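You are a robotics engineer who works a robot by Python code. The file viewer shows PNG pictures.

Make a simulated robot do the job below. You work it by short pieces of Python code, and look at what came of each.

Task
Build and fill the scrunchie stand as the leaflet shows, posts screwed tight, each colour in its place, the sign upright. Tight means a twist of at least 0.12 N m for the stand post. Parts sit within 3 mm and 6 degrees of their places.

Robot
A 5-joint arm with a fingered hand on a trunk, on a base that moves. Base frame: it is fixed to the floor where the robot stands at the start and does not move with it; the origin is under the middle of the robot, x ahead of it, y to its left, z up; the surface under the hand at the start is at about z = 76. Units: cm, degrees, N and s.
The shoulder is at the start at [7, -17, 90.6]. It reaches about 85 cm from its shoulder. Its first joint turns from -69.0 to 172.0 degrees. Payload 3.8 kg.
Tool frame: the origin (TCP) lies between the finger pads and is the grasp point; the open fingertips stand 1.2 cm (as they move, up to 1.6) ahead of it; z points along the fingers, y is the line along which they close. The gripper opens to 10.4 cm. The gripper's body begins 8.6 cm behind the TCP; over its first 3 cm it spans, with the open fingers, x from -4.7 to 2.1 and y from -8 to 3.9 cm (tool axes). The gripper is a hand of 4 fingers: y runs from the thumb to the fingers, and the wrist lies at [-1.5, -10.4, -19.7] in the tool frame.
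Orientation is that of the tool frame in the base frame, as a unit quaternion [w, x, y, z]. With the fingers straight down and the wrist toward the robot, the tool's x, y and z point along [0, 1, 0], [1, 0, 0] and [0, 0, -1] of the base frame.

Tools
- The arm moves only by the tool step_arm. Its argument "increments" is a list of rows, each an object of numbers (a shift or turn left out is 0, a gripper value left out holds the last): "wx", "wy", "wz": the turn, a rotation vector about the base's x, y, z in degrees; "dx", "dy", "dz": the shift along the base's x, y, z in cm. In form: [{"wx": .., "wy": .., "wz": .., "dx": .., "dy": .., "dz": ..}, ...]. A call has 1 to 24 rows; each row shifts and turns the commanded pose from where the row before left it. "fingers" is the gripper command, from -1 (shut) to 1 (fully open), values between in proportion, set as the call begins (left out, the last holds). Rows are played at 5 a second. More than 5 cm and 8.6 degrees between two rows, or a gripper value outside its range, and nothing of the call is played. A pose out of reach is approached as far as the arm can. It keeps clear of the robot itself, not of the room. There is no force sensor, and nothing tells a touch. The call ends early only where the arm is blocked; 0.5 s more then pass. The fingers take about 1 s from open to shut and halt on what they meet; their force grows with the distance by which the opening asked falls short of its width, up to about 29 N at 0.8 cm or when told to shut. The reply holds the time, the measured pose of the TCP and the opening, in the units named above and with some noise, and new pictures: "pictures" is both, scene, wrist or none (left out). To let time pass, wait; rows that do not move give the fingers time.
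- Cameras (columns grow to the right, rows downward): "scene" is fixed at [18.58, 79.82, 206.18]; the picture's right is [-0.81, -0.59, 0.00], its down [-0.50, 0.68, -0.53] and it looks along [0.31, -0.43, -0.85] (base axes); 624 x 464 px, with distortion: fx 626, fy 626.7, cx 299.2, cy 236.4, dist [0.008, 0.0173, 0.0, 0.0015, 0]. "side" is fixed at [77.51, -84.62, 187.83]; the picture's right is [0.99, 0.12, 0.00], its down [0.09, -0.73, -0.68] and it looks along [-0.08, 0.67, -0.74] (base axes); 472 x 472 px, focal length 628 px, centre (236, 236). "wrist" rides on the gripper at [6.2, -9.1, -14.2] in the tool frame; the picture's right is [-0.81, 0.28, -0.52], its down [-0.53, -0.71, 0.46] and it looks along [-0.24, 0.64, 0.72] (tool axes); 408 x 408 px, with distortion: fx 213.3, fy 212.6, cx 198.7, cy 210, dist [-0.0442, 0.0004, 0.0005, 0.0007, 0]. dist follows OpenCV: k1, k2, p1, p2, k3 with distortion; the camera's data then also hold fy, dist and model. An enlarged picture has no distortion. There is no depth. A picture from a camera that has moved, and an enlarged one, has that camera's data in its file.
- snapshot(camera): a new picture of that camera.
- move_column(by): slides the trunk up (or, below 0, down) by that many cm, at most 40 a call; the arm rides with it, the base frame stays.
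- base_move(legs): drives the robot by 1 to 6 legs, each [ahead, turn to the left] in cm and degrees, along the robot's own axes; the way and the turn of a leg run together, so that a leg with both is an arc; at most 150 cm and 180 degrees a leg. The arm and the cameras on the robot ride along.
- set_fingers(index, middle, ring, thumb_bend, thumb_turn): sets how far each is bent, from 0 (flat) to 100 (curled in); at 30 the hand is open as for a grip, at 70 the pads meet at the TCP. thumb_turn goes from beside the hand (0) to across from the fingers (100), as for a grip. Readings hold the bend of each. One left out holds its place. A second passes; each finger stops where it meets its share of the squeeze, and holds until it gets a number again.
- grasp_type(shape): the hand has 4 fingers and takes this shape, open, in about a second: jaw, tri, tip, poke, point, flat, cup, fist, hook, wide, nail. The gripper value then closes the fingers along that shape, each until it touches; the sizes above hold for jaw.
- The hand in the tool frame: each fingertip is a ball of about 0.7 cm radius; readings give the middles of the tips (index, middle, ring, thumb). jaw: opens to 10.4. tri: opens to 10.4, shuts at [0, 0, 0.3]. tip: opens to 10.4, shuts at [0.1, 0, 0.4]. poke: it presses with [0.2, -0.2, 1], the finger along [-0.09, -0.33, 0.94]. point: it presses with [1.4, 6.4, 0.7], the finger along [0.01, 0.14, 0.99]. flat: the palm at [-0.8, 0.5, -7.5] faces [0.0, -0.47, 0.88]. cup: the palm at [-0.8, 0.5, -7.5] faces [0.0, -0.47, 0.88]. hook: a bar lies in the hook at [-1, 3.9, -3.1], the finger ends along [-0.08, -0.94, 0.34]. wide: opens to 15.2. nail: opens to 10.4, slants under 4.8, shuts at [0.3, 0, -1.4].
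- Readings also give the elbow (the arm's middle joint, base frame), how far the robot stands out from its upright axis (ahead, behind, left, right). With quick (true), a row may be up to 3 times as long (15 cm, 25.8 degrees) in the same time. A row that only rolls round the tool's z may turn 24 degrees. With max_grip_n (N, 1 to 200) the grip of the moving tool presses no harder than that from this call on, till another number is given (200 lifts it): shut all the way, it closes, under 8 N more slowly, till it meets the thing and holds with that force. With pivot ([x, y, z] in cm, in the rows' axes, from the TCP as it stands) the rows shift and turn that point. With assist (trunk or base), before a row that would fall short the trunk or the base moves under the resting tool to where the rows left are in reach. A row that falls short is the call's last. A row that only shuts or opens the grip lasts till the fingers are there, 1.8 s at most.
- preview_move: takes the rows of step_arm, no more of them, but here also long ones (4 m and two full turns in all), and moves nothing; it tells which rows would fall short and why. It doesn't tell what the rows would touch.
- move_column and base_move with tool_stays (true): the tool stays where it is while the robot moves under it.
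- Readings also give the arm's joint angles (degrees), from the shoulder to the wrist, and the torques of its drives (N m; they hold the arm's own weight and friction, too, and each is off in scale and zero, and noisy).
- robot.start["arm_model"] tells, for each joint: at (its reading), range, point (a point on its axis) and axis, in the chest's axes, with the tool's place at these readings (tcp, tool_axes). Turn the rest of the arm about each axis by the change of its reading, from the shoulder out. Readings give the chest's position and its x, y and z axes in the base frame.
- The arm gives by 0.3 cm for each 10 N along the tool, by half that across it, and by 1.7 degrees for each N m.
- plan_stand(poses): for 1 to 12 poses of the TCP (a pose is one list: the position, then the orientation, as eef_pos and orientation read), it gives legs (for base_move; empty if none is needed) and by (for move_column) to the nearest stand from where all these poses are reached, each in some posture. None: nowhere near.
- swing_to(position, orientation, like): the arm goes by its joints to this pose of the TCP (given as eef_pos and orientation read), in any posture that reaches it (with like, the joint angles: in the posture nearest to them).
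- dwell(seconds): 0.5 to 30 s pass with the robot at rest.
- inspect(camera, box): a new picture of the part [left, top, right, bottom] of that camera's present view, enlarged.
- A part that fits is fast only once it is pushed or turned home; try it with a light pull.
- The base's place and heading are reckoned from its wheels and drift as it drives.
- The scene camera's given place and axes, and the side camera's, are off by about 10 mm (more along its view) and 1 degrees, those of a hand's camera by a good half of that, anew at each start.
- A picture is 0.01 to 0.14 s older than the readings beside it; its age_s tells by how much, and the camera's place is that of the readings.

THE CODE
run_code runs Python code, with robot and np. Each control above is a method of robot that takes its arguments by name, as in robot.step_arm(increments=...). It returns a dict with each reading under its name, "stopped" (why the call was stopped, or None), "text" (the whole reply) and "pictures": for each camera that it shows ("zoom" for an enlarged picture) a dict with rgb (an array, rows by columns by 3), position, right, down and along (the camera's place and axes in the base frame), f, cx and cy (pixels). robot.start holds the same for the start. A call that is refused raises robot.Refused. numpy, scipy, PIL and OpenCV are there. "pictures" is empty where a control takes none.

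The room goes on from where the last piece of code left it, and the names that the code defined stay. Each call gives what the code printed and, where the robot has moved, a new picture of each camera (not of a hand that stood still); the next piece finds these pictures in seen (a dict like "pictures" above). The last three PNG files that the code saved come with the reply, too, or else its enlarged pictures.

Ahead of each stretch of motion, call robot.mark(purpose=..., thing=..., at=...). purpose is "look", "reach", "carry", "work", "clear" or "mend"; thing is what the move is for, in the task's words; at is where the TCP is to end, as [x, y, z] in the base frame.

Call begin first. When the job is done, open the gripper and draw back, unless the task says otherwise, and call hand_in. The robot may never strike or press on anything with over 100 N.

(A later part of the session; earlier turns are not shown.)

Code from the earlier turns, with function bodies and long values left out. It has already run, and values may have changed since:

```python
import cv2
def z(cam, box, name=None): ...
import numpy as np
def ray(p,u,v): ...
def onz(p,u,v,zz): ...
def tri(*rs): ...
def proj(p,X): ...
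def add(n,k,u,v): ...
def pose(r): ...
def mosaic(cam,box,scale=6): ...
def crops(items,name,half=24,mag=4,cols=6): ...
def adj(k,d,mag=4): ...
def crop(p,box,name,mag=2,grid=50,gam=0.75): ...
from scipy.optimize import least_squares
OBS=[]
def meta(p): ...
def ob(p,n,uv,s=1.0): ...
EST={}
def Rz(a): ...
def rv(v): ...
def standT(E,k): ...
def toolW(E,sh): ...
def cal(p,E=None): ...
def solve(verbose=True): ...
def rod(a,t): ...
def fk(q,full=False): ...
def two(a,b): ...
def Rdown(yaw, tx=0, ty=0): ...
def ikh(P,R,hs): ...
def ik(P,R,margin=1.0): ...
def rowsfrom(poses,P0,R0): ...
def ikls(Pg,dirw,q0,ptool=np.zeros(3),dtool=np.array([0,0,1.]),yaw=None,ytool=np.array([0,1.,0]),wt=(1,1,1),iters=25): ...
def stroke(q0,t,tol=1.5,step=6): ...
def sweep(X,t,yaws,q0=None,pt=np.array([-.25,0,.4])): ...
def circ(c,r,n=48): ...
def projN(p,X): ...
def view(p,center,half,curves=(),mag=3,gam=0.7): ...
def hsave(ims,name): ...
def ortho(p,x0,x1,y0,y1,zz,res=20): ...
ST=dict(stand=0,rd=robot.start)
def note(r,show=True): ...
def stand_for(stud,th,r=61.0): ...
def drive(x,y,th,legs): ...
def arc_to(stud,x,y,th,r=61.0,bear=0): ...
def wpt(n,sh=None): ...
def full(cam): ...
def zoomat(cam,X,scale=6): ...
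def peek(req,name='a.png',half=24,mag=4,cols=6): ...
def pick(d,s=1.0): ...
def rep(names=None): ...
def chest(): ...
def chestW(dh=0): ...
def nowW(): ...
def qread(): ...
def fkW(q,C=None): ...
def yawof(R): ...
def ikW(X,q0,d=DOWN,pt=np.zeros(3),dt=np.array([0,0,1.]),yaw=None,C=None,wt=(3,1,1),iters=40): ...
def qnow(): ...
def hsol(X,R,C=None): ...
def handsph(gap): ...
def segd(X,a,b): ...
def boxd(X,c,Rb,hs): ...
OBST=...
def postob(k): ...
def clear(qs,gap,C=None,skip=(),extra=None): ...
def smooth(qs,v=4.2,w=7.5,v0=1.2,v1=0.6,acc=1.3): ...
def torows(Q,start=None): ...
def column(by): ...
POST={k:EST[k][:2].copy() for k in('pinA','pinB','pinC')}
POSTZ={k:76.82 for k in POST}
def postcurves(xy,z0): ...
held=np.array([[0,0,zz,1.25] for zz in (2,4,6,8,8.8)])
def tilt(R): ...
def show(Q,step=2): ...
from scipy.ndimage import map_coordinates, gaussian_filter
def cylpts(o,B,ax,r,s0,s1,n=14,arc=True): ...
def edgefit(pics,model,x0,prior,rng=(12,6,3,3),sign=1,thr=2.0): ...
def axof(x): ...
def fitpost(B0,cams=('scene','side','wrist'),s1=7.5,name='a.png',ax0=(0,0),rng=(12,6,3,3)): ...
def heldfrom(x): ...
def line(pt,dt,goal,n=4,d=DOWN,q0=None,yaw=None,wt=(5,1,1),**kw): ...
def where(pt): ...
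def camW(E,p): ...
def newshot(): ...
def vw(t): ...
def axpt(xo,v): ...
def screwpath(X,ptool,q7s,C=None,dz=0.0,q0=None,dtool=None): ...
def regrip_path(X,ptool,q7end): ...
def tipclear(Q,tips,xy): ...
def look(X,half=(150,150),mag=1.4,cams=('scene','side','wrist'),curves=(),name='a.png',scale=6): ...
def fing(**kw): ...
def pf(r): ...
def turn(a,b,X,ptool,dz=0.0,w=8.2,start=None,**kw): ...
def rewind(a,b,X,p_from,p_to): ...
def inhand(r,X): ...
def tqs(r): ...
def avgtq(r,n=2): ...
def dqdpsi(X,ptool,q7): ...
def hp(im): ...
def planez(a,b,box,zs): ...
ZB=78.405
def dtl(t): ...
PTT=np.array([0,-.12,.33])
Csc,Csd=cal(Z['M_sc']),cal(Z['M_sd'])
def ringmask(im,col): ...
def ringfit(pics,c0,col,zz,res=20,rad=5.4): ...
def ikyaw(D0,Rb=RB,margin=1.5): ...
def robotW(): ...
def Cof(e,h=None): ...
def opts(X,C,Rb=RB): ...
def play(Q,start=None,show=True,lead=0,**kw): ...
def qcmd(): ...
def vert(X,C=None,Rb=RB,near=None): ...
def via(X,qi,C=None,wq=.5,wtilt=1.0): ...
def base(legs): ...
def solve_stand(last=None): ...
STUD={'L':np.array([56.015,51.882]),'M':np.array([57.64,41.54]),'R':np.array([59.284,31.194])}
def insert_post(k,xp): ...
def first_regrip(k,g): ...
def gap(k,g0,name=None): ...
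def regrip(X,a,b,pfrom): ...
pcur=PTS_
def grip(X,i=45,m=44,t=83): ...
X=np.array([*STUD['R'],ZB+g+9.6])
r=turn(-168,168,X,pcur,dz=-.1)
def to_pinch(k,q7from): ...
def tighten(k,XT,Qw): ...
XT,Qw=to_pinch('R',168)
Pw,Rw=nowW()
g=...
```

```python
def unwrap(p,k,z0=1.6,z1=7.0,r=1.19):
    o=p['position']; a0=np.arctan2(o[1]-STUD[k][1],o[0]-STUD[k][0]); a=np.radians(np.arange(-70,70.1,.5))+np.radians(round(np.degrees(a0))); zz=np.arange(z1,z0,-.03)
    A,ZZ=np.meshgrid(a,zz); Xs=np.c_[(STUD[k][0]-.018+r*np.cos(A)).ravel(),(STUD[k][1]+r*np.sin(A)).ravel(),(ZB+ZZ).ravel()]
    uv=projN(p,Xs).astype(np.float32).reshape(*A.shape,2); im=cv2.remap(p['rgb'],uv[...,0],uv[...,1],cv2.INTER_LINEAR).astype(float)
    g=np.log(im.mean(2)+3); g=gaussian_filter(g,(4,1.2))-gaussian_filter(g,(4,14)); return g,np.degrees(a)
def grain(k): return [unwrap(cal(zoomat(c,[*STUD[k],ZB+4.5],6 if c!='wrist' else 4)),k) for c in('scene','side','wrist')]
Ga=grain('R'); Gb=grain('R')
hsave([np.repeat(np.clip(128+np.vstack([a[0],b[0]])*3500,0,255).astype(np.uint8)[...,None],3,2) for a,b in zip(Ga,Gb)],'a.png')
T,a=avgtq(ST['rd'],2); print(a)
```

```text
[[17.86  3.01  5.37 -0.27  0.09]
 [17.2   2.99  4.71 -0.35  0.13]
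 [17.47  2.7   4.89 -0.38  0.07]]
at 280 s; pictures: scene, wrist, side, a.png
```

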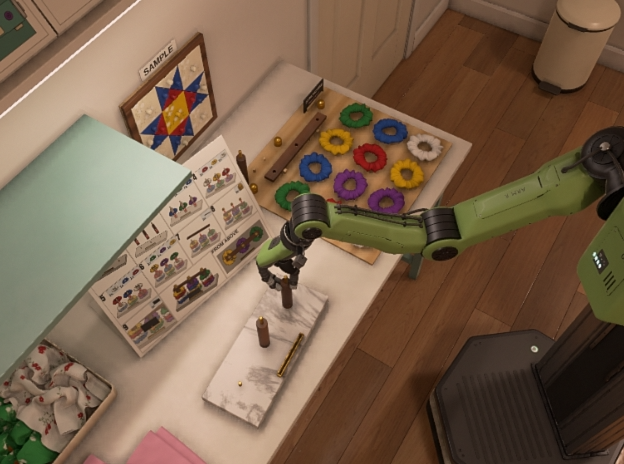

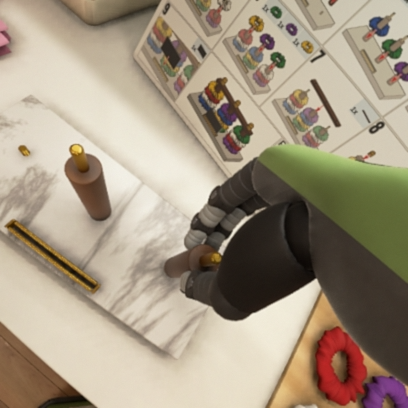

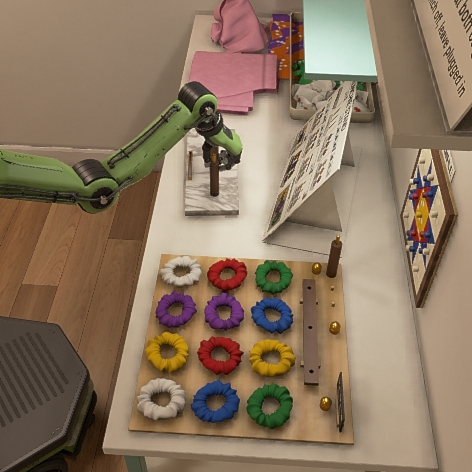

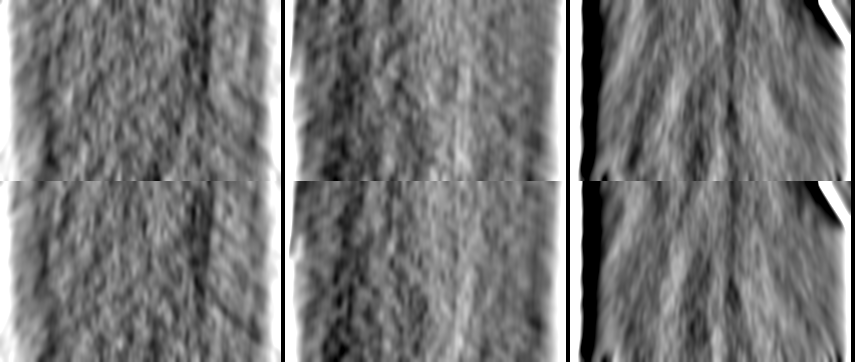

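```python
def profile(k,n=5):
    out={}
    for c in('scene','side'):
        gs=[unwrap(cal(zoomat(c,[*STUD[k],ZB+4.5],6)),k) for i in range(n)]
        g=np.mean([x[0] for x in gs],0)[:,30:-30]; out[c]=g-gaussian_filter(g,(6,6))
        out[c]=gaussian_filter(out[c],(12,.5))
    return out
def shift(a,b):
    for c in a:
        sh=np.arange(-10,111); cc=np.array([np.corrcoef(a[c][:,max(s,0):a[c].shape[1]+min(s,0)].ravel(),b[c][:,max(-s,0):a[c].shape[1]-max(s,0)].ravel())[0,1] for s in sh])
        pk=[i for i in range(1,len(sh)-1) if cc[i]>cc[i-1] and cc[i]>=cc[i+1]]; pk.sort(key=lambda i:-cc[i]); print(c,'clockwise deg, corr:',[(sh[i]/2,round(float(cc[i]),2)) for i in pk[:3]])
pa=profile('R')
def retwist(k,XT,Qw):
    robot.mark(purpose="reach",thing="stand post",at=XT.round(1).tolist())
    r=note(robot.step_arm(increments=[{}],fingers=-0.05),False); print('free at +26',tqs(r),r['finger_gap']); f26=tqs(r)
    r=play(smooth([qnow()]+list(Qw[::-1][1:]),v=3,w=8,v0=2,v1=1)); Pw,Rw=nowW(); print(Rw.T@(XT-Pw))
    g=tighten(k,XT,Qw); print('vs free at +26',tqs(ST['rd'])-f26); return g
g=retwist('R',XT,Qw)
pb=profile('R'); shift(pa,pb)
hsave([np.repeat(np.clip(128+np.vstack([pa[c],pb[c]])*12000,0,255).astype(np.uint8)[...,None],3,2) for c in pa],'a.png')
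```

```text
free at +26 [18.21 -0.38  4.9   0.39  0.07] 5.05
t 284.2 gap 5.05 q [ 52.4  -0.4  63.2 -95.9 -25.9] tq [18.06 -1.04  5.19  0.18  0.04] err [-0.04  0.02  0.  ] [-0.09  0.18 -0.01] world [59.3  31.43 87.73] yaw 65.5
[-0.034 -0.118  0.34 ]
[[0.98, 1.52, 0.43], [-0.92, 1.63, 0.39], [-2.53, -0.71, -5.7], [0.09, -1.82, 0.32]] [17.81 -0.56  5.4   0.22  0.  ]
t 288.8 gap 1.05 q [ 49.8   2.8  68.3 -97.2  26. ] tq [12.72  8.36  2.7  -2.62 -0.62] err [0.41 0.43 0.2 ] [ 0.22 -0.58 -0.03] world [59.91 31.65 87.93] yaw 19.2
[[0.91, 0.92, 0.24], [-0.87, 1.13, 0.25], [-2.48, -0.35, -6.61], [1.47, 0.35, -0.36]] [-0.307 -0.57   0.639]
free [18.06 -1.04  5.19  0.18  0.04] twist about -0.14
post bottom [59.252 31.019 78.298] lean deg [-0.95  1.47] r 1.183 0.24 [42, 42]
   gap [-0.032 -0.175 -0.107]
vs free at +26 [-5.49  8.74 -2.2  -3.01 -0.69]
scene clockwise deg, corr: [(np.float64(-4.0), 0.26), (np.float64(21.0), 0.18), (np.float64(8.0), 0.16)]
side clockwise deg, corr: [(np.float64(8.5), 0.38), (np.float64(39.0), 0.16), (np.float64(51.5), 0.11)]
at 289 s; pictures: scene, wrist, side, a.png
```

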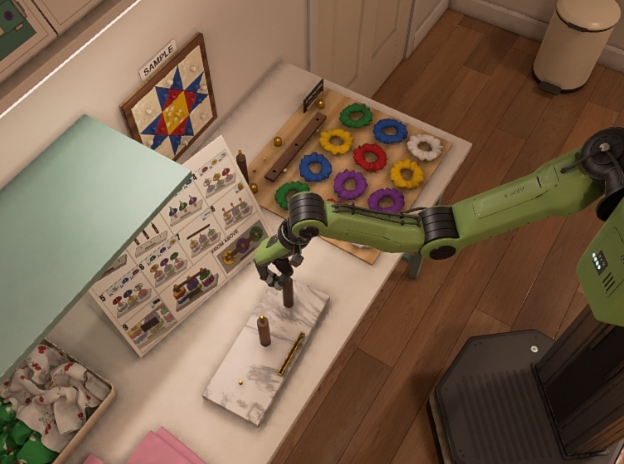

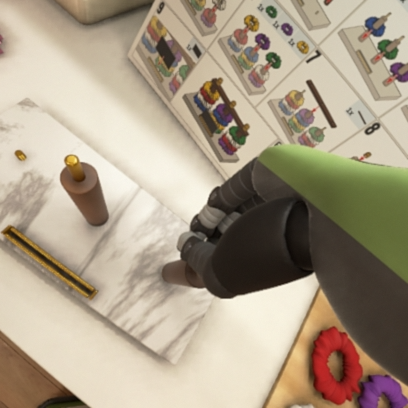

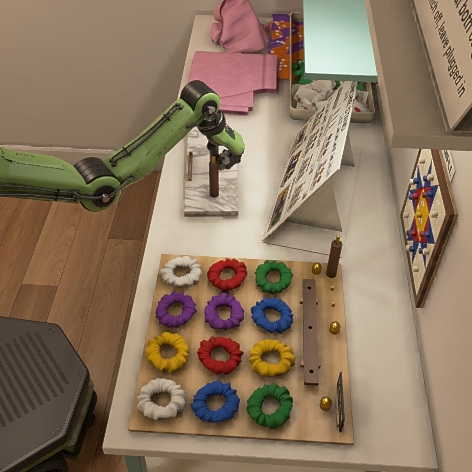

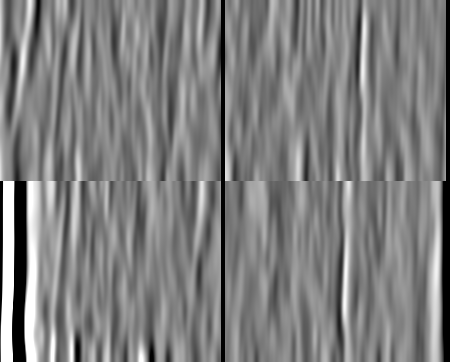

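```python
robot.mark(purpose="mend",thing="stand post",at=XT.round(1).tolist())
r=note(robot.step_arm(increments=[{}],fingers=0.1),False); print(tqs(r),r['finger_gap'],r['fingertips'])
newshot()
def locate_base():
    xs={}
    for k in('M','R'): xs[k]=fitpost([*STUD[k],ZB],cams=('scene','side'),name=None,s1=6,rng=(12,6,3,3))
    return xs
xs=locate_base()
for k in xs: print(k,xs[k][:3]-[*STUD[k],ZB])
print(peek(dict(scene=['studL','bNL','bFL','bNR'],side=['studL','bFR','bNR']),name='b.png',half=28,mag=3,cols=7))
```

```text
[16.94 -0.19  5.33  0.18  0.09] 5.75 [[0.72, 3.51, 0.38], [-0.97, 3.68, 0.38], [-2.52, -0.75, -5.47], [0.04, -3.69, 0.32]]
post bottom [57.682 40.966 78.337] lean deg [0.12 0.03] r 1.187 0.06 [42, 23]
post bottom [59.115 30.625 78.4  ] lean deg [ 0.29 -0.3 ] r 1.185 0.16 [42, 42]
M [ 0.042 -0.574 -0.068]
R [-0.169 -0.569 -0.005]
['sc:studL', 'sc:bNL', 'sc:bFL', 'sc:bNR', 'si:studL', 'si:bFR', 'si:bNR']
at 291 s; pictures: scene, wrist, side, b.png
```

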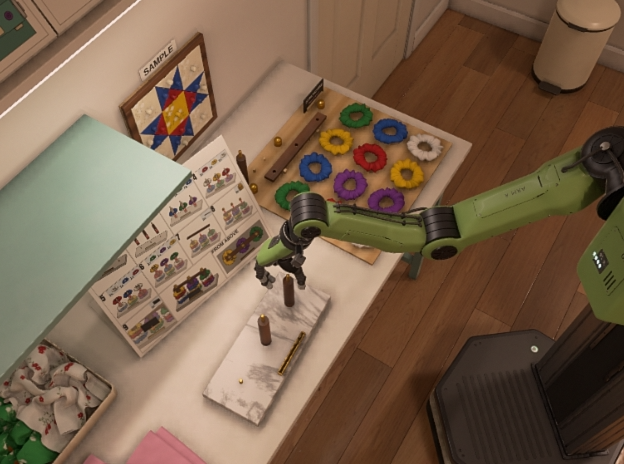

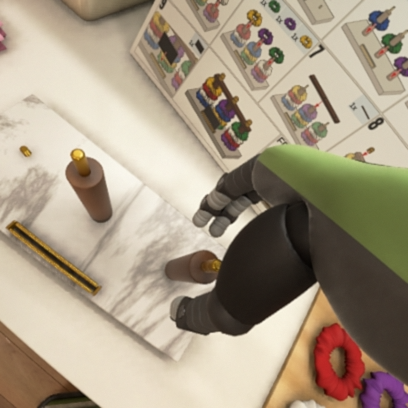

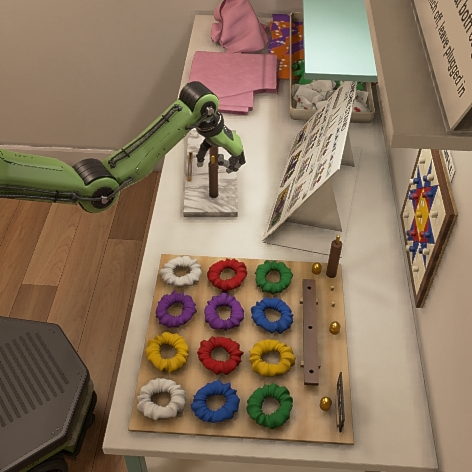

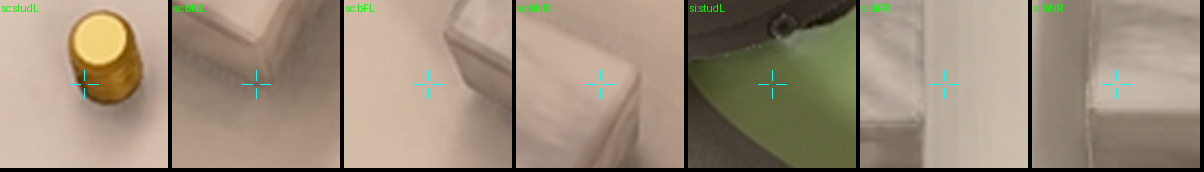

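```python
STUD0={k:v.copy() for k,v in STUD.items()}; EST0={k:EST[k].copy() for k in('studL','studM','studR','bFR','bNR','bNL','bFL')}
BC=np.array([57.64,41.54]); ZT=78.36
def basepose(x0=(0,0,0),cams=('scene','side')):
    gx,gy=np.meshgrid(np.arange(-6.2,6.2,.06),np.arange(-16,16,.06),indexing='ij'); G0=np.c_[gx.ravel(),gy.ravel()]@Rz(np.radians(8.95))[:2,:2].T+[56.9,41.4]
    data=[]
    for c,ref in(('scene',Csc),('side',Csd)):
        if c not in cams: continue
        p=cal(zoomat(c,[*BC,ZT],3.2)); sc_=ref['f']/p['f']
        def prep(im,s): g=np.log(im.astype(float).mean(2)+5); return gaussian_filter(g,.9*s)-gaussian_filter(g,5*s), gaussian_filter(im.astype(float).min(2),s)
        a,am=prep(ref['rgb'],sc_); b,bm=prep(p['rgb'],1); uv=projN(ref,np.c_[G0,np.full(len(G0),ZT)])
        from scipy.ndimage import minimum_filter
        va=map_coordinates(a,uv.T[::-1],order=1); ma=map_coordinates(minimum_filter(am,int(24*sc_)),uv.T[::-1],order=1)>85; bm=minimum_filter(bm,24)
        data.append((p,b,bm,va,ma))
    def f(x,masks=None):
        Gn=(G0-BC)@Rz(np.radians(x[2]))[:2,:2].T+BC+x[:2]; out=[];ms=[]
        for i,(p,b,bm,va,ma) in enumerate(data):
            uv=projN(p,np.c_[Gn,np.full(len(Gn),ZT)]).T[::-1]
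            if masks is None: ms.append(ma&(map_coordinates(bm,uv,order=1)>85))
            else: out.append((map_coordinates(b,uv[:,masks[i]],order=1)-va[masks[i]])/.01)
        return ms if masks is None else np.concatenate(out)
    x=np.array(x0,float); m=f(x); s=least_squares(f,x,args=(m,),loss='cauchy',diff_step=None,x_scale=[.05,.05,.2]); print('base pose',s.x.round(3),'rms',np.std(s.fun).round(2),[int(k.sum()) for k in m]); return s.x
def setbase(x):
    Rm=Rz(np.radians(x[2]))[:2,:2]; ST['bp']=np.array(x)
    for k in STUD: STUD[k]=Rm@(STUD0[k]-BC)+BC+x[:2]
    for k in EST0: EST[k]=np.r_[Rm@(EST0[k][:2]-BC)+BC+x[:2],EST0[k][2]]
    for k in STUD:
        if k in POST: POST[k]=STUD[k].copy()
bp=basepose((.05,-.57,-1.1)); setbase(bp); print(STUD)
OBS0=list(OBS); OBS[:]=[o for o in OBS if o[1] not in EST0]
pb=profile('R'); shift(pa,pb)
hsave([np.repeat(np.clip(128+np.vstack([pa[c],pb[c]])*12000,0,255).astype(np.uint8)[...,None],3,2) for c in pa],'a.png')
```

```text
base pose [ 0.041 -0.552 -1.009] rms 0.64 [67442, 15646]
{'L': array([56.238, 51.358]), 'M': array([57.681, 40.988]), 'R': array([59.142, 30.615])}
scene clockwise deg, corr: [(np.float64(2.0), 0.62), (np.float64(33.0), 0.14), (np.float64(17.5), 0.14)]
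side clockwise deg, corr: [(np.float64(4.5), 0.47), (np.float64(49.0), 0.14), (np.float64(36.5), 0.13)]
at 291 s; pictures: a.png
```

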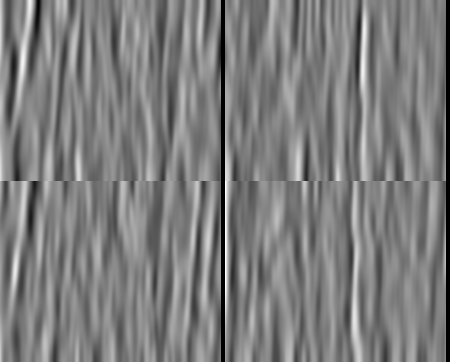

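```python
POST['R']=STUD['R'].copy(); POSTZ['R']=ZB; OBST['R']=postob('R')
OBST['marble']=lambda X:boxd(X,np.array([56.95,40.85,77.3]),Rz(np.radians(7.95)),[6.7,16.5,1.1])
e1=robotW(); vM=np.array([4.4,7.7]); eM=drive(*e1,[vM]); print(e1,eM)
GA=np.array([*POST['pinA'],86.75]); qh=vert(GA+[0,0,7],Cof(eM)); print(qh,clear([qh,vert(GA,Cof(eM))],5.6,Cof(eM)))
q0=qnow(); P,R=fkW(q0); qa=ikW(P+[0,0,6],q0,d=R[:,2],wt=(5,1,1))[0]
qv=via([71,14,96],(qa+qh)/2)
Q=smooth([q0,qa,qv,qh]); c_=clear(Q[2:],6); print(c_,clear(Q[:2],5.8)); show(Q)
assert min(v[0] for v in c_.values())>1.4
robot.mark(purpose="reach",thing="stand post",at=GA.round(1).tolist())
r=play(Q); r=base([vM]); newshot()
print(peek(dict(wrist=['pinA','hole1','hole2','brdFL'],scene=['Hs1','Hs3'],side=['Hs1','Hs2','Hs3','Hs4']),half=32,mag=3,cols=5))
```

```text
(np.float64(-0.4399881877132739), np.float64(-2.0566498870064684), np.float64(43.43004893563521)) (np.float64(2.5427943426370665), np.float64(1.1735030313069523), np.float64(51.130048935635216))
[ 60.471  39.735  40.472 -74.243  31.583] {'leaflet': (3.5, 1, 17), 'pinA': (1.4, 1, 9)}
{'R': (4.0, 0, 9)} {'R': (1.8, 0, 4)}
16 [[59.4, 31.1, 92.5, 19.6], [63.5, 26.2, 94.6, 14.6], [68.0, 19.5, 95.0, 9.9], [72.1, 12.8, 96.3, 5.7], [77.5, 6.9, 96.9, 3.5], [82.6, 1.2, 96.0, 2.1], [85.6, -3.1, 94.6, 0.8], [86.7, -5.2, 93.8, 0.0]]
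t 294.4 gap 5.75 q [ 60.8  39.6  39.9 -73.6  31.3] tq [15.37  6.1   5.63  0.4   0.13] err [ 0.13  0.12 -0.14] [ 0.1  -0.34  0.24] world [86.81 -5.1  93.62] yaw -18.4
t 296.0 None [2.99, 1.3, 50.4] [2.75, 1.28, 118.61]
['wr:pinA', 'wr:hole1', 'wr:hole2', 'wr:brdFL', 'sc:Hs1', 'sc:Hs3', 'si:Hs1', 'si:Hs2', 'si:Hs3', 'si:Hs4']
at 296 s; pictures: scene, wrist, side, a.png
```

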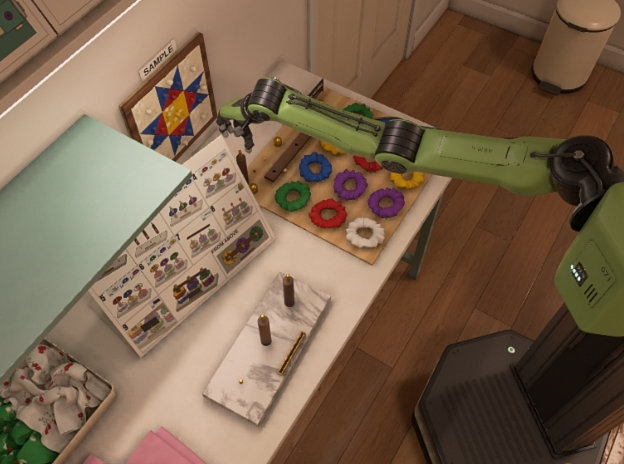

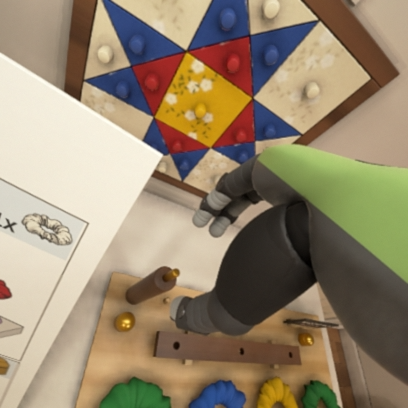

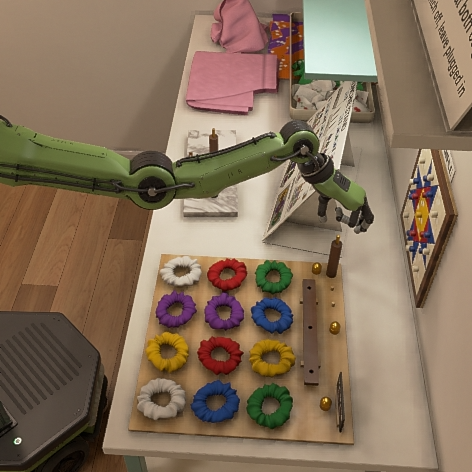

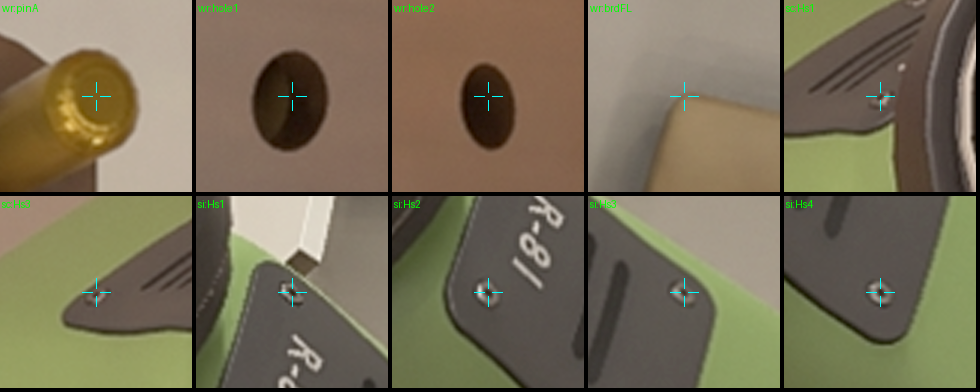

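```python
pick({'wr:pinA':(0,-2,1.5),'wr:hole1':(-2,5),'wr:hole2':(0,10),'sc:Hs1':(0,4,1.5),'sc:Hs3':(-3,4,1.5),'si:Hs1':(0,0),'si:Hs2':(0,0),'si:Hs3':(0,0),'si:Hs4':(0,0)},0.8); solve_stand()
q0=qnow(); Q=smooth([q0]+[vert(GA+[0,0,dz],near=q0) for dz in(4,2,0)],v=2.5); c_=clear(Q,5.7); print(c_); assert min(v[0] for v in c_.values())>1
r=play(Q); Pw,Rw=nowW(); print(Rw.T@(GA-Pw))
r=note(robot.step_arm(increments=[{}],fingers=-1,max_grip_n=12),False); print(r['fingertips'],r['finger_gap'])
assert 1.1<r['finger_gap']<2.4
del OBST['pinA']
vL,eL=arc_to([*STUD['L']],*robotW(),59.2); print(vL,eL)
q0=qnow(); P,R=fkW(q0); up=[vert(P+[0,0,dz],near=q0) for dz in(1,2,4)]
qe=via([*STUD['L'],103.5],np.array([55,1,90,-108,2]),Cof(eL),wq=.1); print(qe,fkW(qe)[0],tilt(fkW(qe)[1]))
qv1=via([81,7,99],up[-1]*.7+qe*.3); qv2=via([69,22,103.5],up[-1]*.35+qe*.65)
Q=smooth([q0]+up+[qv1,qv2,qe],v0=.5,acc=.7); c_=clear(Q[4:],2,extra=held); print(c_); show(Q)
for s in np.linspace(0,1,5): print(clear([qe],2,Cof(drive(*robotW(),[vL*s])),extra=held))
```

```text
stand 3 [-0.51  0.55] 1.17 change [-0.06 -0.15] resid max 0.5 pinA shot [-0.   -0.   -0.01]
{'leaflet': (3.6, 3, 17), 'pinA': (1.5, 3, 9)}
t 297.3 gap 5.75 q [ 57.6  38.2  31.8 -63.1  33.4] tq [14.52  6.35  5.81  0.37  0.05] err [ 0.19 -0.02 -0.14] [-0.01  0.    0.12] world [89.49  9.69 86.62] yaw -10.0
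[-0.013 -0.195 -0.13 ]
[[0.92, 1.07, 0.39], [-0.9, 1.21, 0.45], [-2.45, -0.68, -5.66], [0.13, -2.05, 0.29]] 1.59
[5.526 5.526] (np.float64(5.879478674882835), np.float64(5.165039362044414), np.float64(56.890804199875895))
[  55.729    1.591   88.487 -107.229    1.516] [ 57.215  41.816 103.5  ] 0.009192064948654302
{'leaflet': (5.7, 4, 22), 'R': (3.6, 10, 22), 'M': (2.1, 15, 22)}
21 [[89.5, 9.7, 87.5, 0.0], [89.4, 9.6, 91.0, 0.2], [85.4, 7.6, 95.2, 6.9], [80.4, 8.5, 100.6, 7.9], [75.9, 14.6, 103.3, 6.6], [70.7, 20.8, 103.8, 7.3], [66.2, 27.2, 102.4, 5.4], [62.7, 32.9, 102.6, 3.2], [60.1, 37.2, 103.1, 1.5], [58.3, 40.2, 103.4, 0.5], [57.2, 41.8, 103.5, 0.0]]
{'M': (2.3, 0, 22)}
{'M': (3.4, 0, 22)}
{'M': (5.2, 0, 22)}
{}
{}
at 299 s; pictures: scene, wrist, side
```

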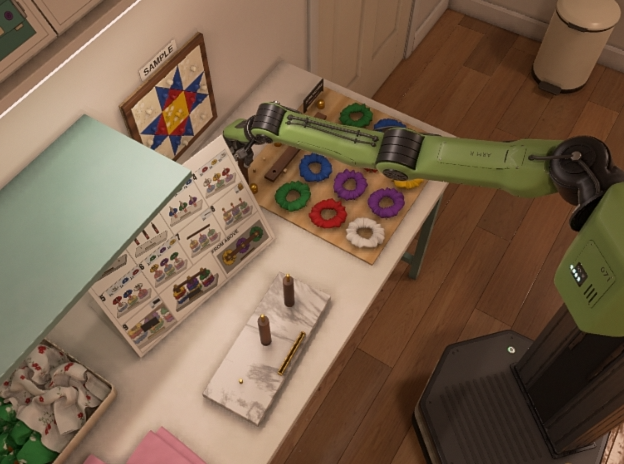

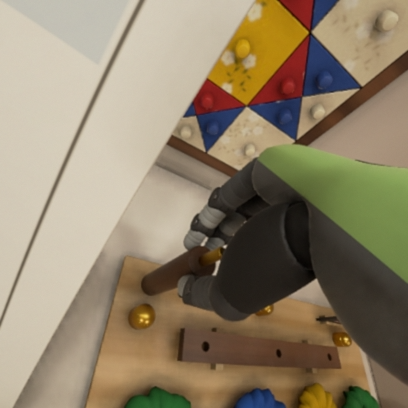

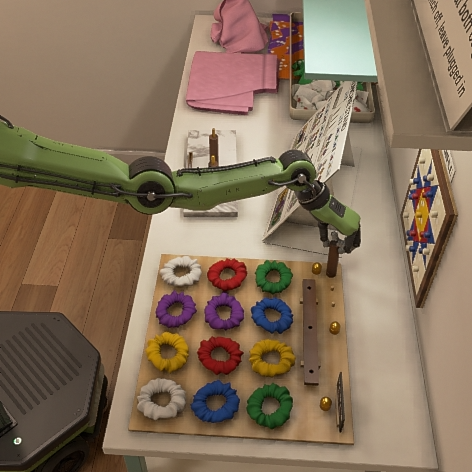

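```python
robot.mark(purpose="carry",thing="stand post",at=[*STUD['L'].round(1),88.6])
r=play(Q); r=base([vL]); newshot()
Pw,Rw=nowW(); xp=fitpost(Pw+Rw@[0,-.3,9.7],cams=('scene','side'),name=None,rng=(20,10,5,3)); pt,dt=heldfrom(xp); print(pt,dt)
print(peek(dict(wrist=['studL','bNL','bFL'],scene=['Hs1','Hs2','Hs3','Hs4']),half=32,mag=3,cols=7))
```

```text
t 303.8 gap 1.32 q [  55.7    1.6   88.9 -107.5    1.3] tq [17.    0.32  4.86  0.63  0.07] err [-0.09  0.06 -0.02] [-0.06 -0.1   0.13] world [ 57.12  41.87 103.48] yaw 49.0
t 305.4 None [5.83, 5.8, 55.4] [5.99, 5.63, 118.53]
post bottom [56.19  50.964 93.898] lean deg [-1.1   0.53] r 1.188 0.06 [38, 42]
[-0.185 -0.063  9.652] [-0.021  0.004  1.   ]
['wr:studL', 'wr:bNL', 'wr:bFL', 'sc:Hs1', 'sc:Hs2', 'sc:Hs3', 'sc:Hs4']
at 305 s; pictures: scene, wrist, side, a.png
```

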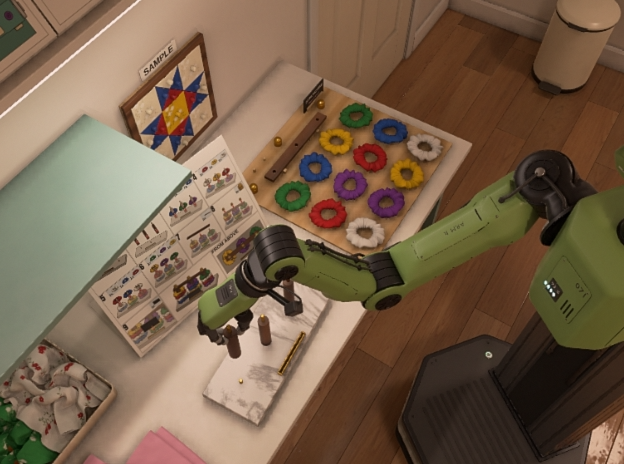

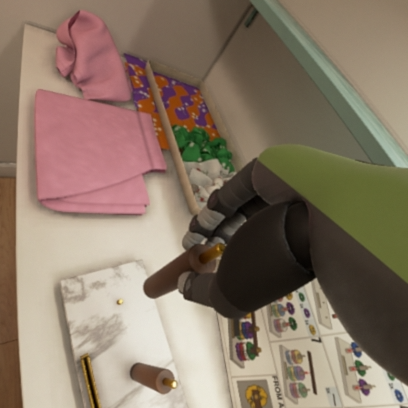

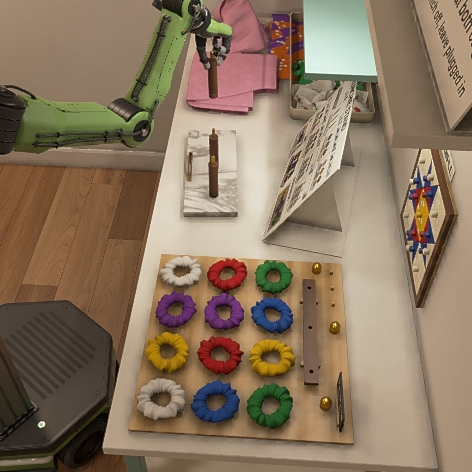

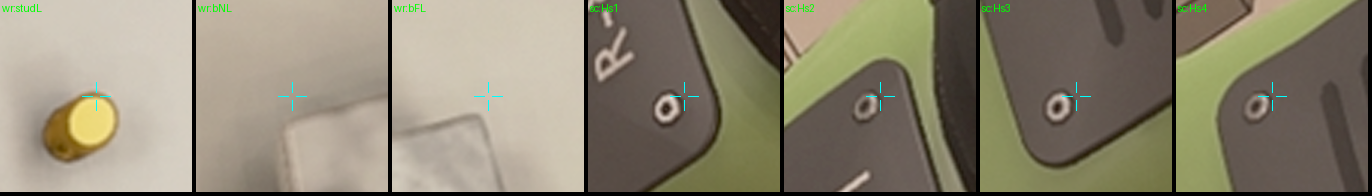

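```python
pick({'wr:studL':(-4,26),'wr:bNL':(-9,25,2),'wr:bFL':(-3,17,2),'sc:Hs1':(-18,12),'sc:Hs2':(-15,11),'sc:Hs3':(-18,11),'sc:Hs4':(-16,10)},0.8); solve_stand()
pt,dt=heldfrom(xp); print(pt,dt)
Q=line(pt,dt,[*STUD['L'],79.5+1.0],n=5,v=3); c_=clear(Q,2,extra=held[:3]); print(c_)
r=play(Q); newshot()
xp=fitpost(where(pt),cams=('scene','wrist')); print('vs stud',xp[:3]-[*STUD['L'],79.5],heldfrom(xp),'predicted',where(pt)-[*STUD['L'],79.5])
print(peek(dict(wrist=['bNL','bFL','studL'],scene=['Hs1','Hs2','Hs3','Hs4','studL']),name='b.png',half=28,mag=3,cols=8))
look([*STUD['L'],82],half=(90,150),mag=2,cams=('side',),name='c.png')
```

```text
stand 4 [-0.57  0.75] 0.95 change [-0.06  0.2 ] resid max 1.4 studL shot [-0.    0.    0.03]
[-0.266 -0.266  9.652] [-0.021  0.004  1.   ]
{'marble': (4.5, 6, 20)}
t 307.8 gap 1.32 q [ 41.3   1.6  86.5 -90.7   4.2] tq [16.62 -0.55  4.93  0.51  0.07] err [-0.    0.23  0.13] [ 0.26 -0.04  0.12] world [56.37 51.87 90.28] yaw 52.3
post bottom [55.96  51.413 80.986] lean deg [0.73 0.93] r 1.177 0.22 [40, 41]
vs stud [-0.278  0.056  1.486] (array([-0.173, -0.613,  9.292]), array([-0.023, -0.021,  1.   ])) predicted [0.001 0.279 1.124]
['wr:bNL', 'wr:bFL', 'wr:studL', 'sc:Hs1', 'sc:Hs2', 'sc:Hs3', 'sc:Hs4', 'sc:studL']
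at 308 s; pictures: scene, wrist, side, a.png, b.png, c.png
```

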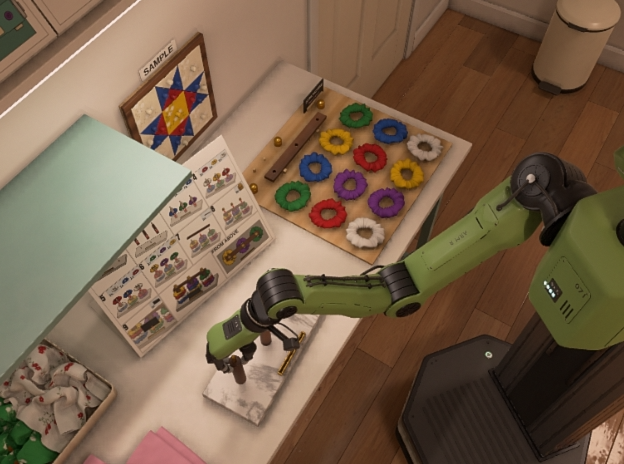

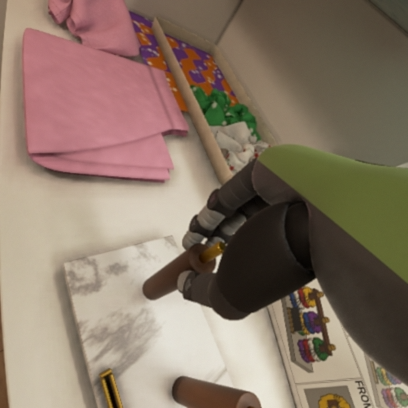

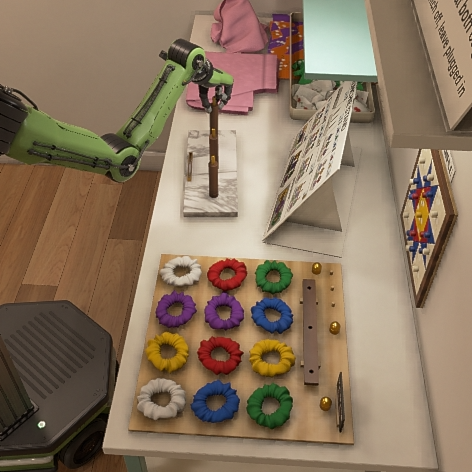

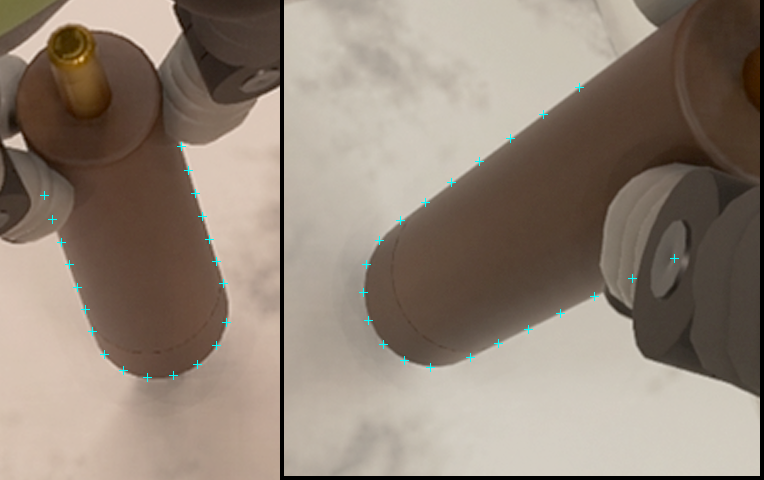

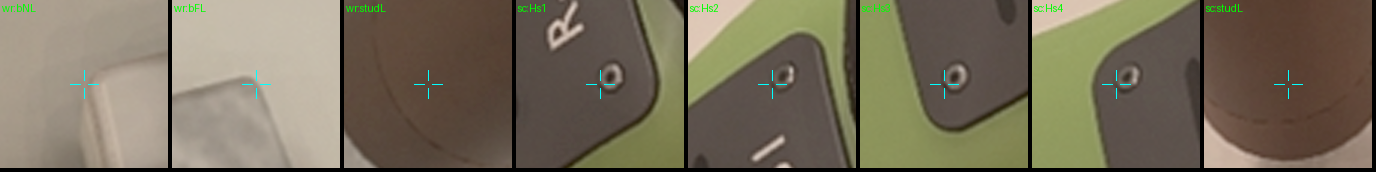

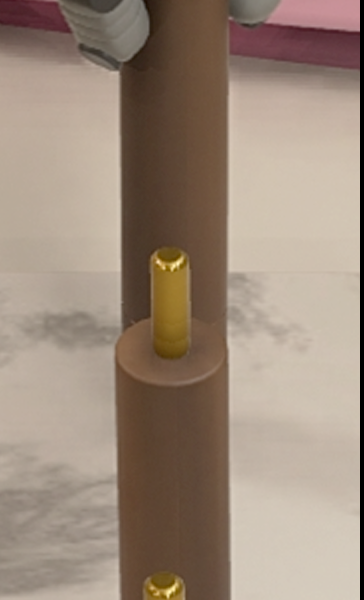

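```python
pick({'wr:bNL':(14,-14,2),'wr:bFL':(-2,-8,2),'sc:Hs1':(11,-8),'sc:Hs2':(12,-9),'sc:Hs3':(12,-8),'sc:Hs4':(11,-8)},0.8); solve_stand()
def fitL(B0,zsig=.04,xysig=1,name=None,s1=7.5,rng=(10,6,3,3)):
    pics=[cal(zoomat(c,np.array(B0)+[0,0,4.],6)) for c in('scene','side')]
    model=lambda x,p:cylpts(p['position'],x[:3],axof(x),x[5],.3,s1) if p['cam']=='scene' else cylpts(p['position'],x[:3],axof(x),x[5],2.8,7.8,arc=False)
    x,e,n=edgefit(pics,model,np.r_[B0,0,0,1.187],np.array([xysig,xysig,zsig,.1,.1,.005])/3,rng)
    if name: hsave([view(p,x[:3]+[0,0,3.5],(70,120),[[q] for q in model(x,p)[0][::2]],2) for p in pics],name)
    print('post bottom',x[:3].round(3),'lean',np.degrees(x[3:5]).round(2),e,n); return x
S3=np.array([*STUD['L'],79.5])
xp=fitL(where(pt)); print('vs stud',xp[:3]-S3,heldfrom(xp))
pt,dt=heldfrom(xp)
r=play(line(pt,dt,S3+[0,0,.3],v=.6,v0=.5,v1=.3)); newshot()
xp=fitL(where(pt),name='a.png'); print('vs stud',xp[:3]-S3,heldfrom(xp))
```

```text
stand 4 [-0.6   0.68] 0.95 change [-0.03 -0.06] resid max 1.7 studL shot [-0.02 -0.06  0.02]
post bottom [56.071 51.334 80.624] lean [0.86 0.85] 0.08 [40, 28]
vs stud [-0.167 -0.024  1.124] (array([-0.298, -0.544,  9.652]), array([-0.021, -0.021,  1.   ]))
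t 308.7 gap 1.32 q [ 39.6   1.7  87.2 -88.9   4.1] tq [15.36  0.79  5.35  0.57  0.07] err [-0.14 -0.12 -0.06] [-0.16  0.03 -0.14] world [56.23 51.56 89.41] yaw 52.3
post bottom [56.18  51.334 79.746] lean [0.08 0.22] 0.07 [40, 28]
vs stud [-0.058 -0.023  0.246] (array([-0.289, -0.392,  9.655]), array([-0.02 , -0.023,  1.   ]))
at 309 s; pictures: scene, wrist, side, a.png
```

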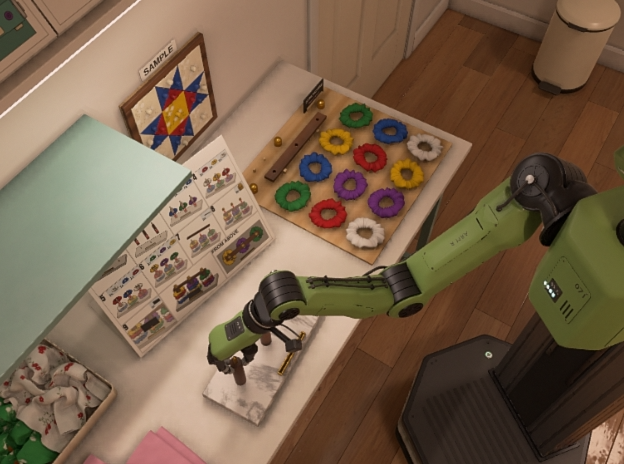

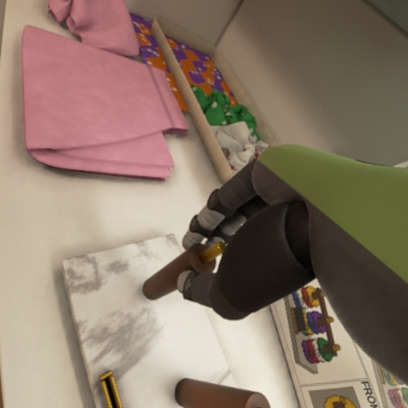

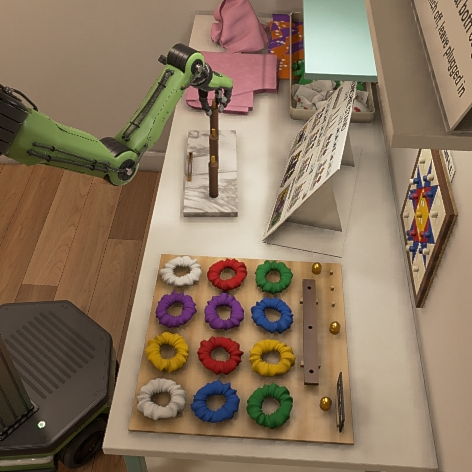

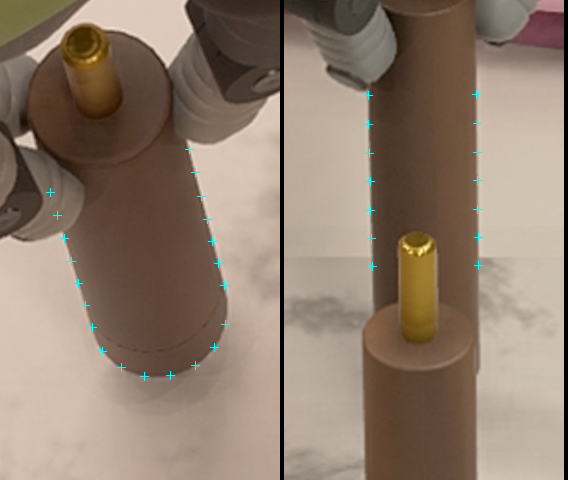

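```python
pt,dt=heldfrom(xp); q=qnow(); qs=[q]
for zz in(.1,-.15,-.5,-.85): q=ikW(S3+[-.015,0,zz],q,pt=pt,dt=dt,wt=(5,1,1))[0]; qs.append(q)
r=play(smooth(qs,v=.25,v0=.15,v1=.15)); newshot(); print(where(pt)-[*STUD['L'],ZB])
xq=fitL(where(pt),name='a.png'); print(xq[:3]-[*STUD['L'],ZB])
```

```text
t 309.8 gap 1.32 q [ 38.9   1.8  86.6 -87.4   4.1] tq [13.91 -0.23  3.82  0.49  0.11] err [ 0.09 -0.02  0.24] [-0.18  0.19 -0.22] world [56.35 51.54 88.56] yaw 52.3
[ 0.044 -0.045  0.491]
post bottom [56.214 51.357 78.896] lean [ 0.38 -0.13] 0.03 [40, 27]
[-0.024 -0.     0.491]
at 310 s; pictures: scene, wrist, side, a.png
```

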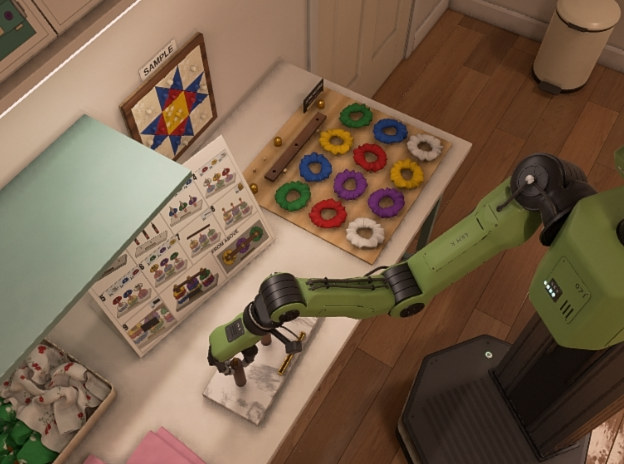

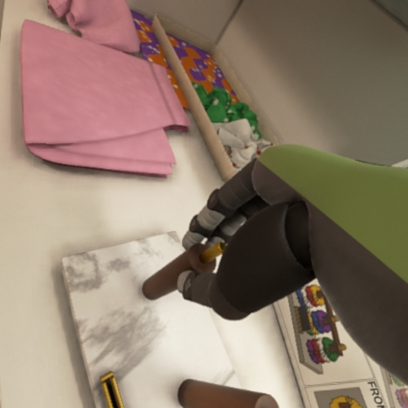

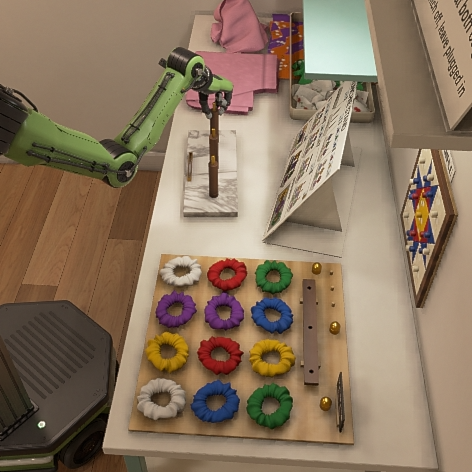

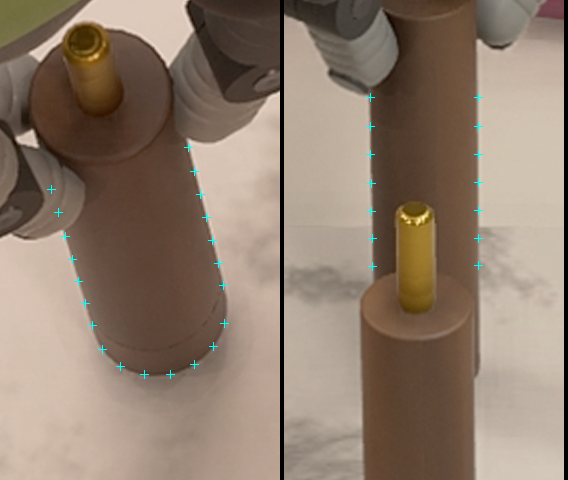

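```python
POST['L']=STUD['L'].copy(); POSTZ['L']=ZB; OBST['L']=postob('L')
def gapL(g0,name=None):
    newshot(); B0=np.array([STUD['L'][0]-.024,STUD['L'][1],ZB+g0]); p=cal(zoomat('scene',B0+[0,0,2]))
    model=lambda x,p:cylpts(p['position'],x[:3],np.array([0,0,1.]),1.187,.2,1.2,n=16)
    x,e,n=edgefit([p],model,B0,np.array([.001,.001,.5]),(5,3,2,2)); print('   gap L',round(x[2]-ZB,3),e,n); return x[2]-ZB
print(gapL(.49))
def grip(X,i=45,m=44,t=83):
    robot.mark(purpose="work",thing="stand post",at=X.round(1).tolist())
    r=fing(index=i,middle=m,thumb_bend=t,thumb_turn=100); ph,d=inhand(r,X); print('   shut',ph,d,tqs(r))
    if max(d[:2])>2.3:
        r=fing(index=i); ph,d=inhand(r,X); print('   again',ph,d,tqs(r))
    return r,d
PTS_=axpt(1.48,-1.2); pcur=PTS_; g=.49
X=first_regrip('L',g+.05); r,d=grip(X)
r=turn(-168,168,X,pcur,dz=-.11); pf(r); print(inhand(r,X)); g=gapL(g-.11)
if g<.42:
    X=np.array([*STUD['L'],ZB+g+9.5]); r,d=regrip(X,168,-168,pcur)
    r=turn(-168,168,X,pcur,dz=-.11); pf(r); print(inhand(r,X)); g=gapL(g-.11)
```

```text
gap L 0.494 0.0 [48]
0.49352781772013543
stroke err [0.    0.841]
t 311.1 None [45.0, 45.0, 100.0, 54.0, 100.0] [[2.18, -1.0, 2.67], [0.49, -1.15, 2.84], [-1.02, 0.07, -5.5], [1.46, -6.02, -1.48]] tq [0.66, 0.03]
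t 311.6 None [35.0, 36.0, 100.0, 50.0, 100.0] [[2.09, 0.13, 3.3], [0.51, -0.19, 3.65], [-1.02, 0.07, -5.5], [1.46, -6.02, -1.48]] tq [0.49, 0.06]
20 {'M': (3.6, 6, 9)}
t 316.7 gap 7.77 q [  58.6   -1.4   51.4 -110.  -168. ] tq [19.07 -0.13  4.43 -0.04  0.03] err [-0.01 -0.06 -0.13] [0.11 0.   0.21] world [57.87 52.95 88.21] yaw -134.5
t 316.7 None [28.0, 24.0, 100.0, 58.0, 100.0] [[2.2, 1.56, 3.75], [0.46, 1.97, 4.5], [-1.02, 0.07, -5.5], [1.46, -6.02, -1.48]] tq [-0.04, 0.03]
(array([ 1.44, -1.25, -0.13]), [2.91, 3.37, 2.79, 4.77]) [19.07 -0.13  4.43 -0.04  0.03]
t 318.0 None [30.0, 37.0, 100.0, 76.0, 100.0] [[2.15, 1.01, 3.78], [0.26, 0.05, 3.4], [-1.02, 0.07, -5.5], [1.89, -2.79, 0.04]] tq [-0.6, 0.13]
   shut [ 1.59 -1.09 -0.2 ] [2.17, 1.75, 2.86, 1.73] [17.99  0.13  4.03 -0.6   0.13]
t 327.5 gap 3.61 q [  57.8   -1.2   53.1 -111.   168.2] tq [17.69  2.84  4.61 -0.73  0.2 ] err [-0.14  0.44 -0.01] [0.02 0.15 0.04] world [56.93 53.97 88.23] yaw -111.0
t 327.5 None [30.0, 40.0, 100.0, 81.0, 100.0] [[2.15, 1.01, 3.78], [0.26, -0.39, 3.15], [-1.02, 0.07, -5.5], [1.78, -2.51, 0.22]] tq [-0.73, 0.2]
(array([ 1.77, -0.84, -0.12]), [1.89, 1.58, 2.93, 1.67])
   gap L 0.384 0.03 [46]
t 328.7 None [28.0, 27.0, 100.0, 68.0, 100.0] [[2.1, 1.22, 3.8], [0.39, 1.33, 4.17], [-1.02, 0.07, -5.5], [1.53, -4.73, -0.51]] tq [-0.17, -0.01]
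   open [ 1.47 -1.11 -0.07] [2.41, 2.67, 2.76, 3.62]
t 335.1 gap 5.52 q [  58.8   -1.3   50.9 -109.8 -168. ] tq [19.41 -0.4   4.89 -0.09  0.1 ] err [-0.02  0.03 -0.03] [ 0.04  0.01 -0.05] world [57.85 53.04 88.25] yaw -134.7
t 335.1 None [28.0, 27.0, 100.0, 69.0, 100.0] [[2.1, 1.22, 3.8], [0.39, 1.33, 4.17], [-1.02, 0.07, -5.5], [1.6, -4.38, -0.44]] tq [-0.09, 0.1]
t 336.3 None [30.0, 36.0, 100.0, 83.0, 100.0] [[2.11, 0.98, 3.73], [0.33, 0.12, 3.52], [-1.02, 0.07, -5.5], [1.81, -2.67, 0.35]] tq [-1.13, 0.18]
   shut [ 1.61 -0.88  0.06] [1.93, 1.62, 2.8, 1.8] [16.6  -0.64  4.18 -1.13  0.18]
t 346.0 gap 3.84 q [  57.6   -1.1   53.1 -110.9  168.5] tq [18.15  1.56  4.92 -0.21  0.2 ] err [-0.17  0.31 -0.1 ] [-0.    0.05 -0.33] world [56.9  53.84 88.08] yaw -111.3
t 346.0 None [30.0, 38.0, 100.0, 76.0, 100.0] [[2.11, 0.98, 3.73], [0.4, -0.05, 3.3], [-1.02, 0.07, -5.5], [1.49, -2.77, 0.11]] tq [-0.21, 0.2]
(array([ 1.77, -0.97, -0.21]), [1.98, 1.65, 2.98, 1.82])
   gap L 0.302 0.01 [48]
at 346 s; pictures: scene, wrist, side, 533_zoom.png, 540_zoom.png, 547_zoom.png
```

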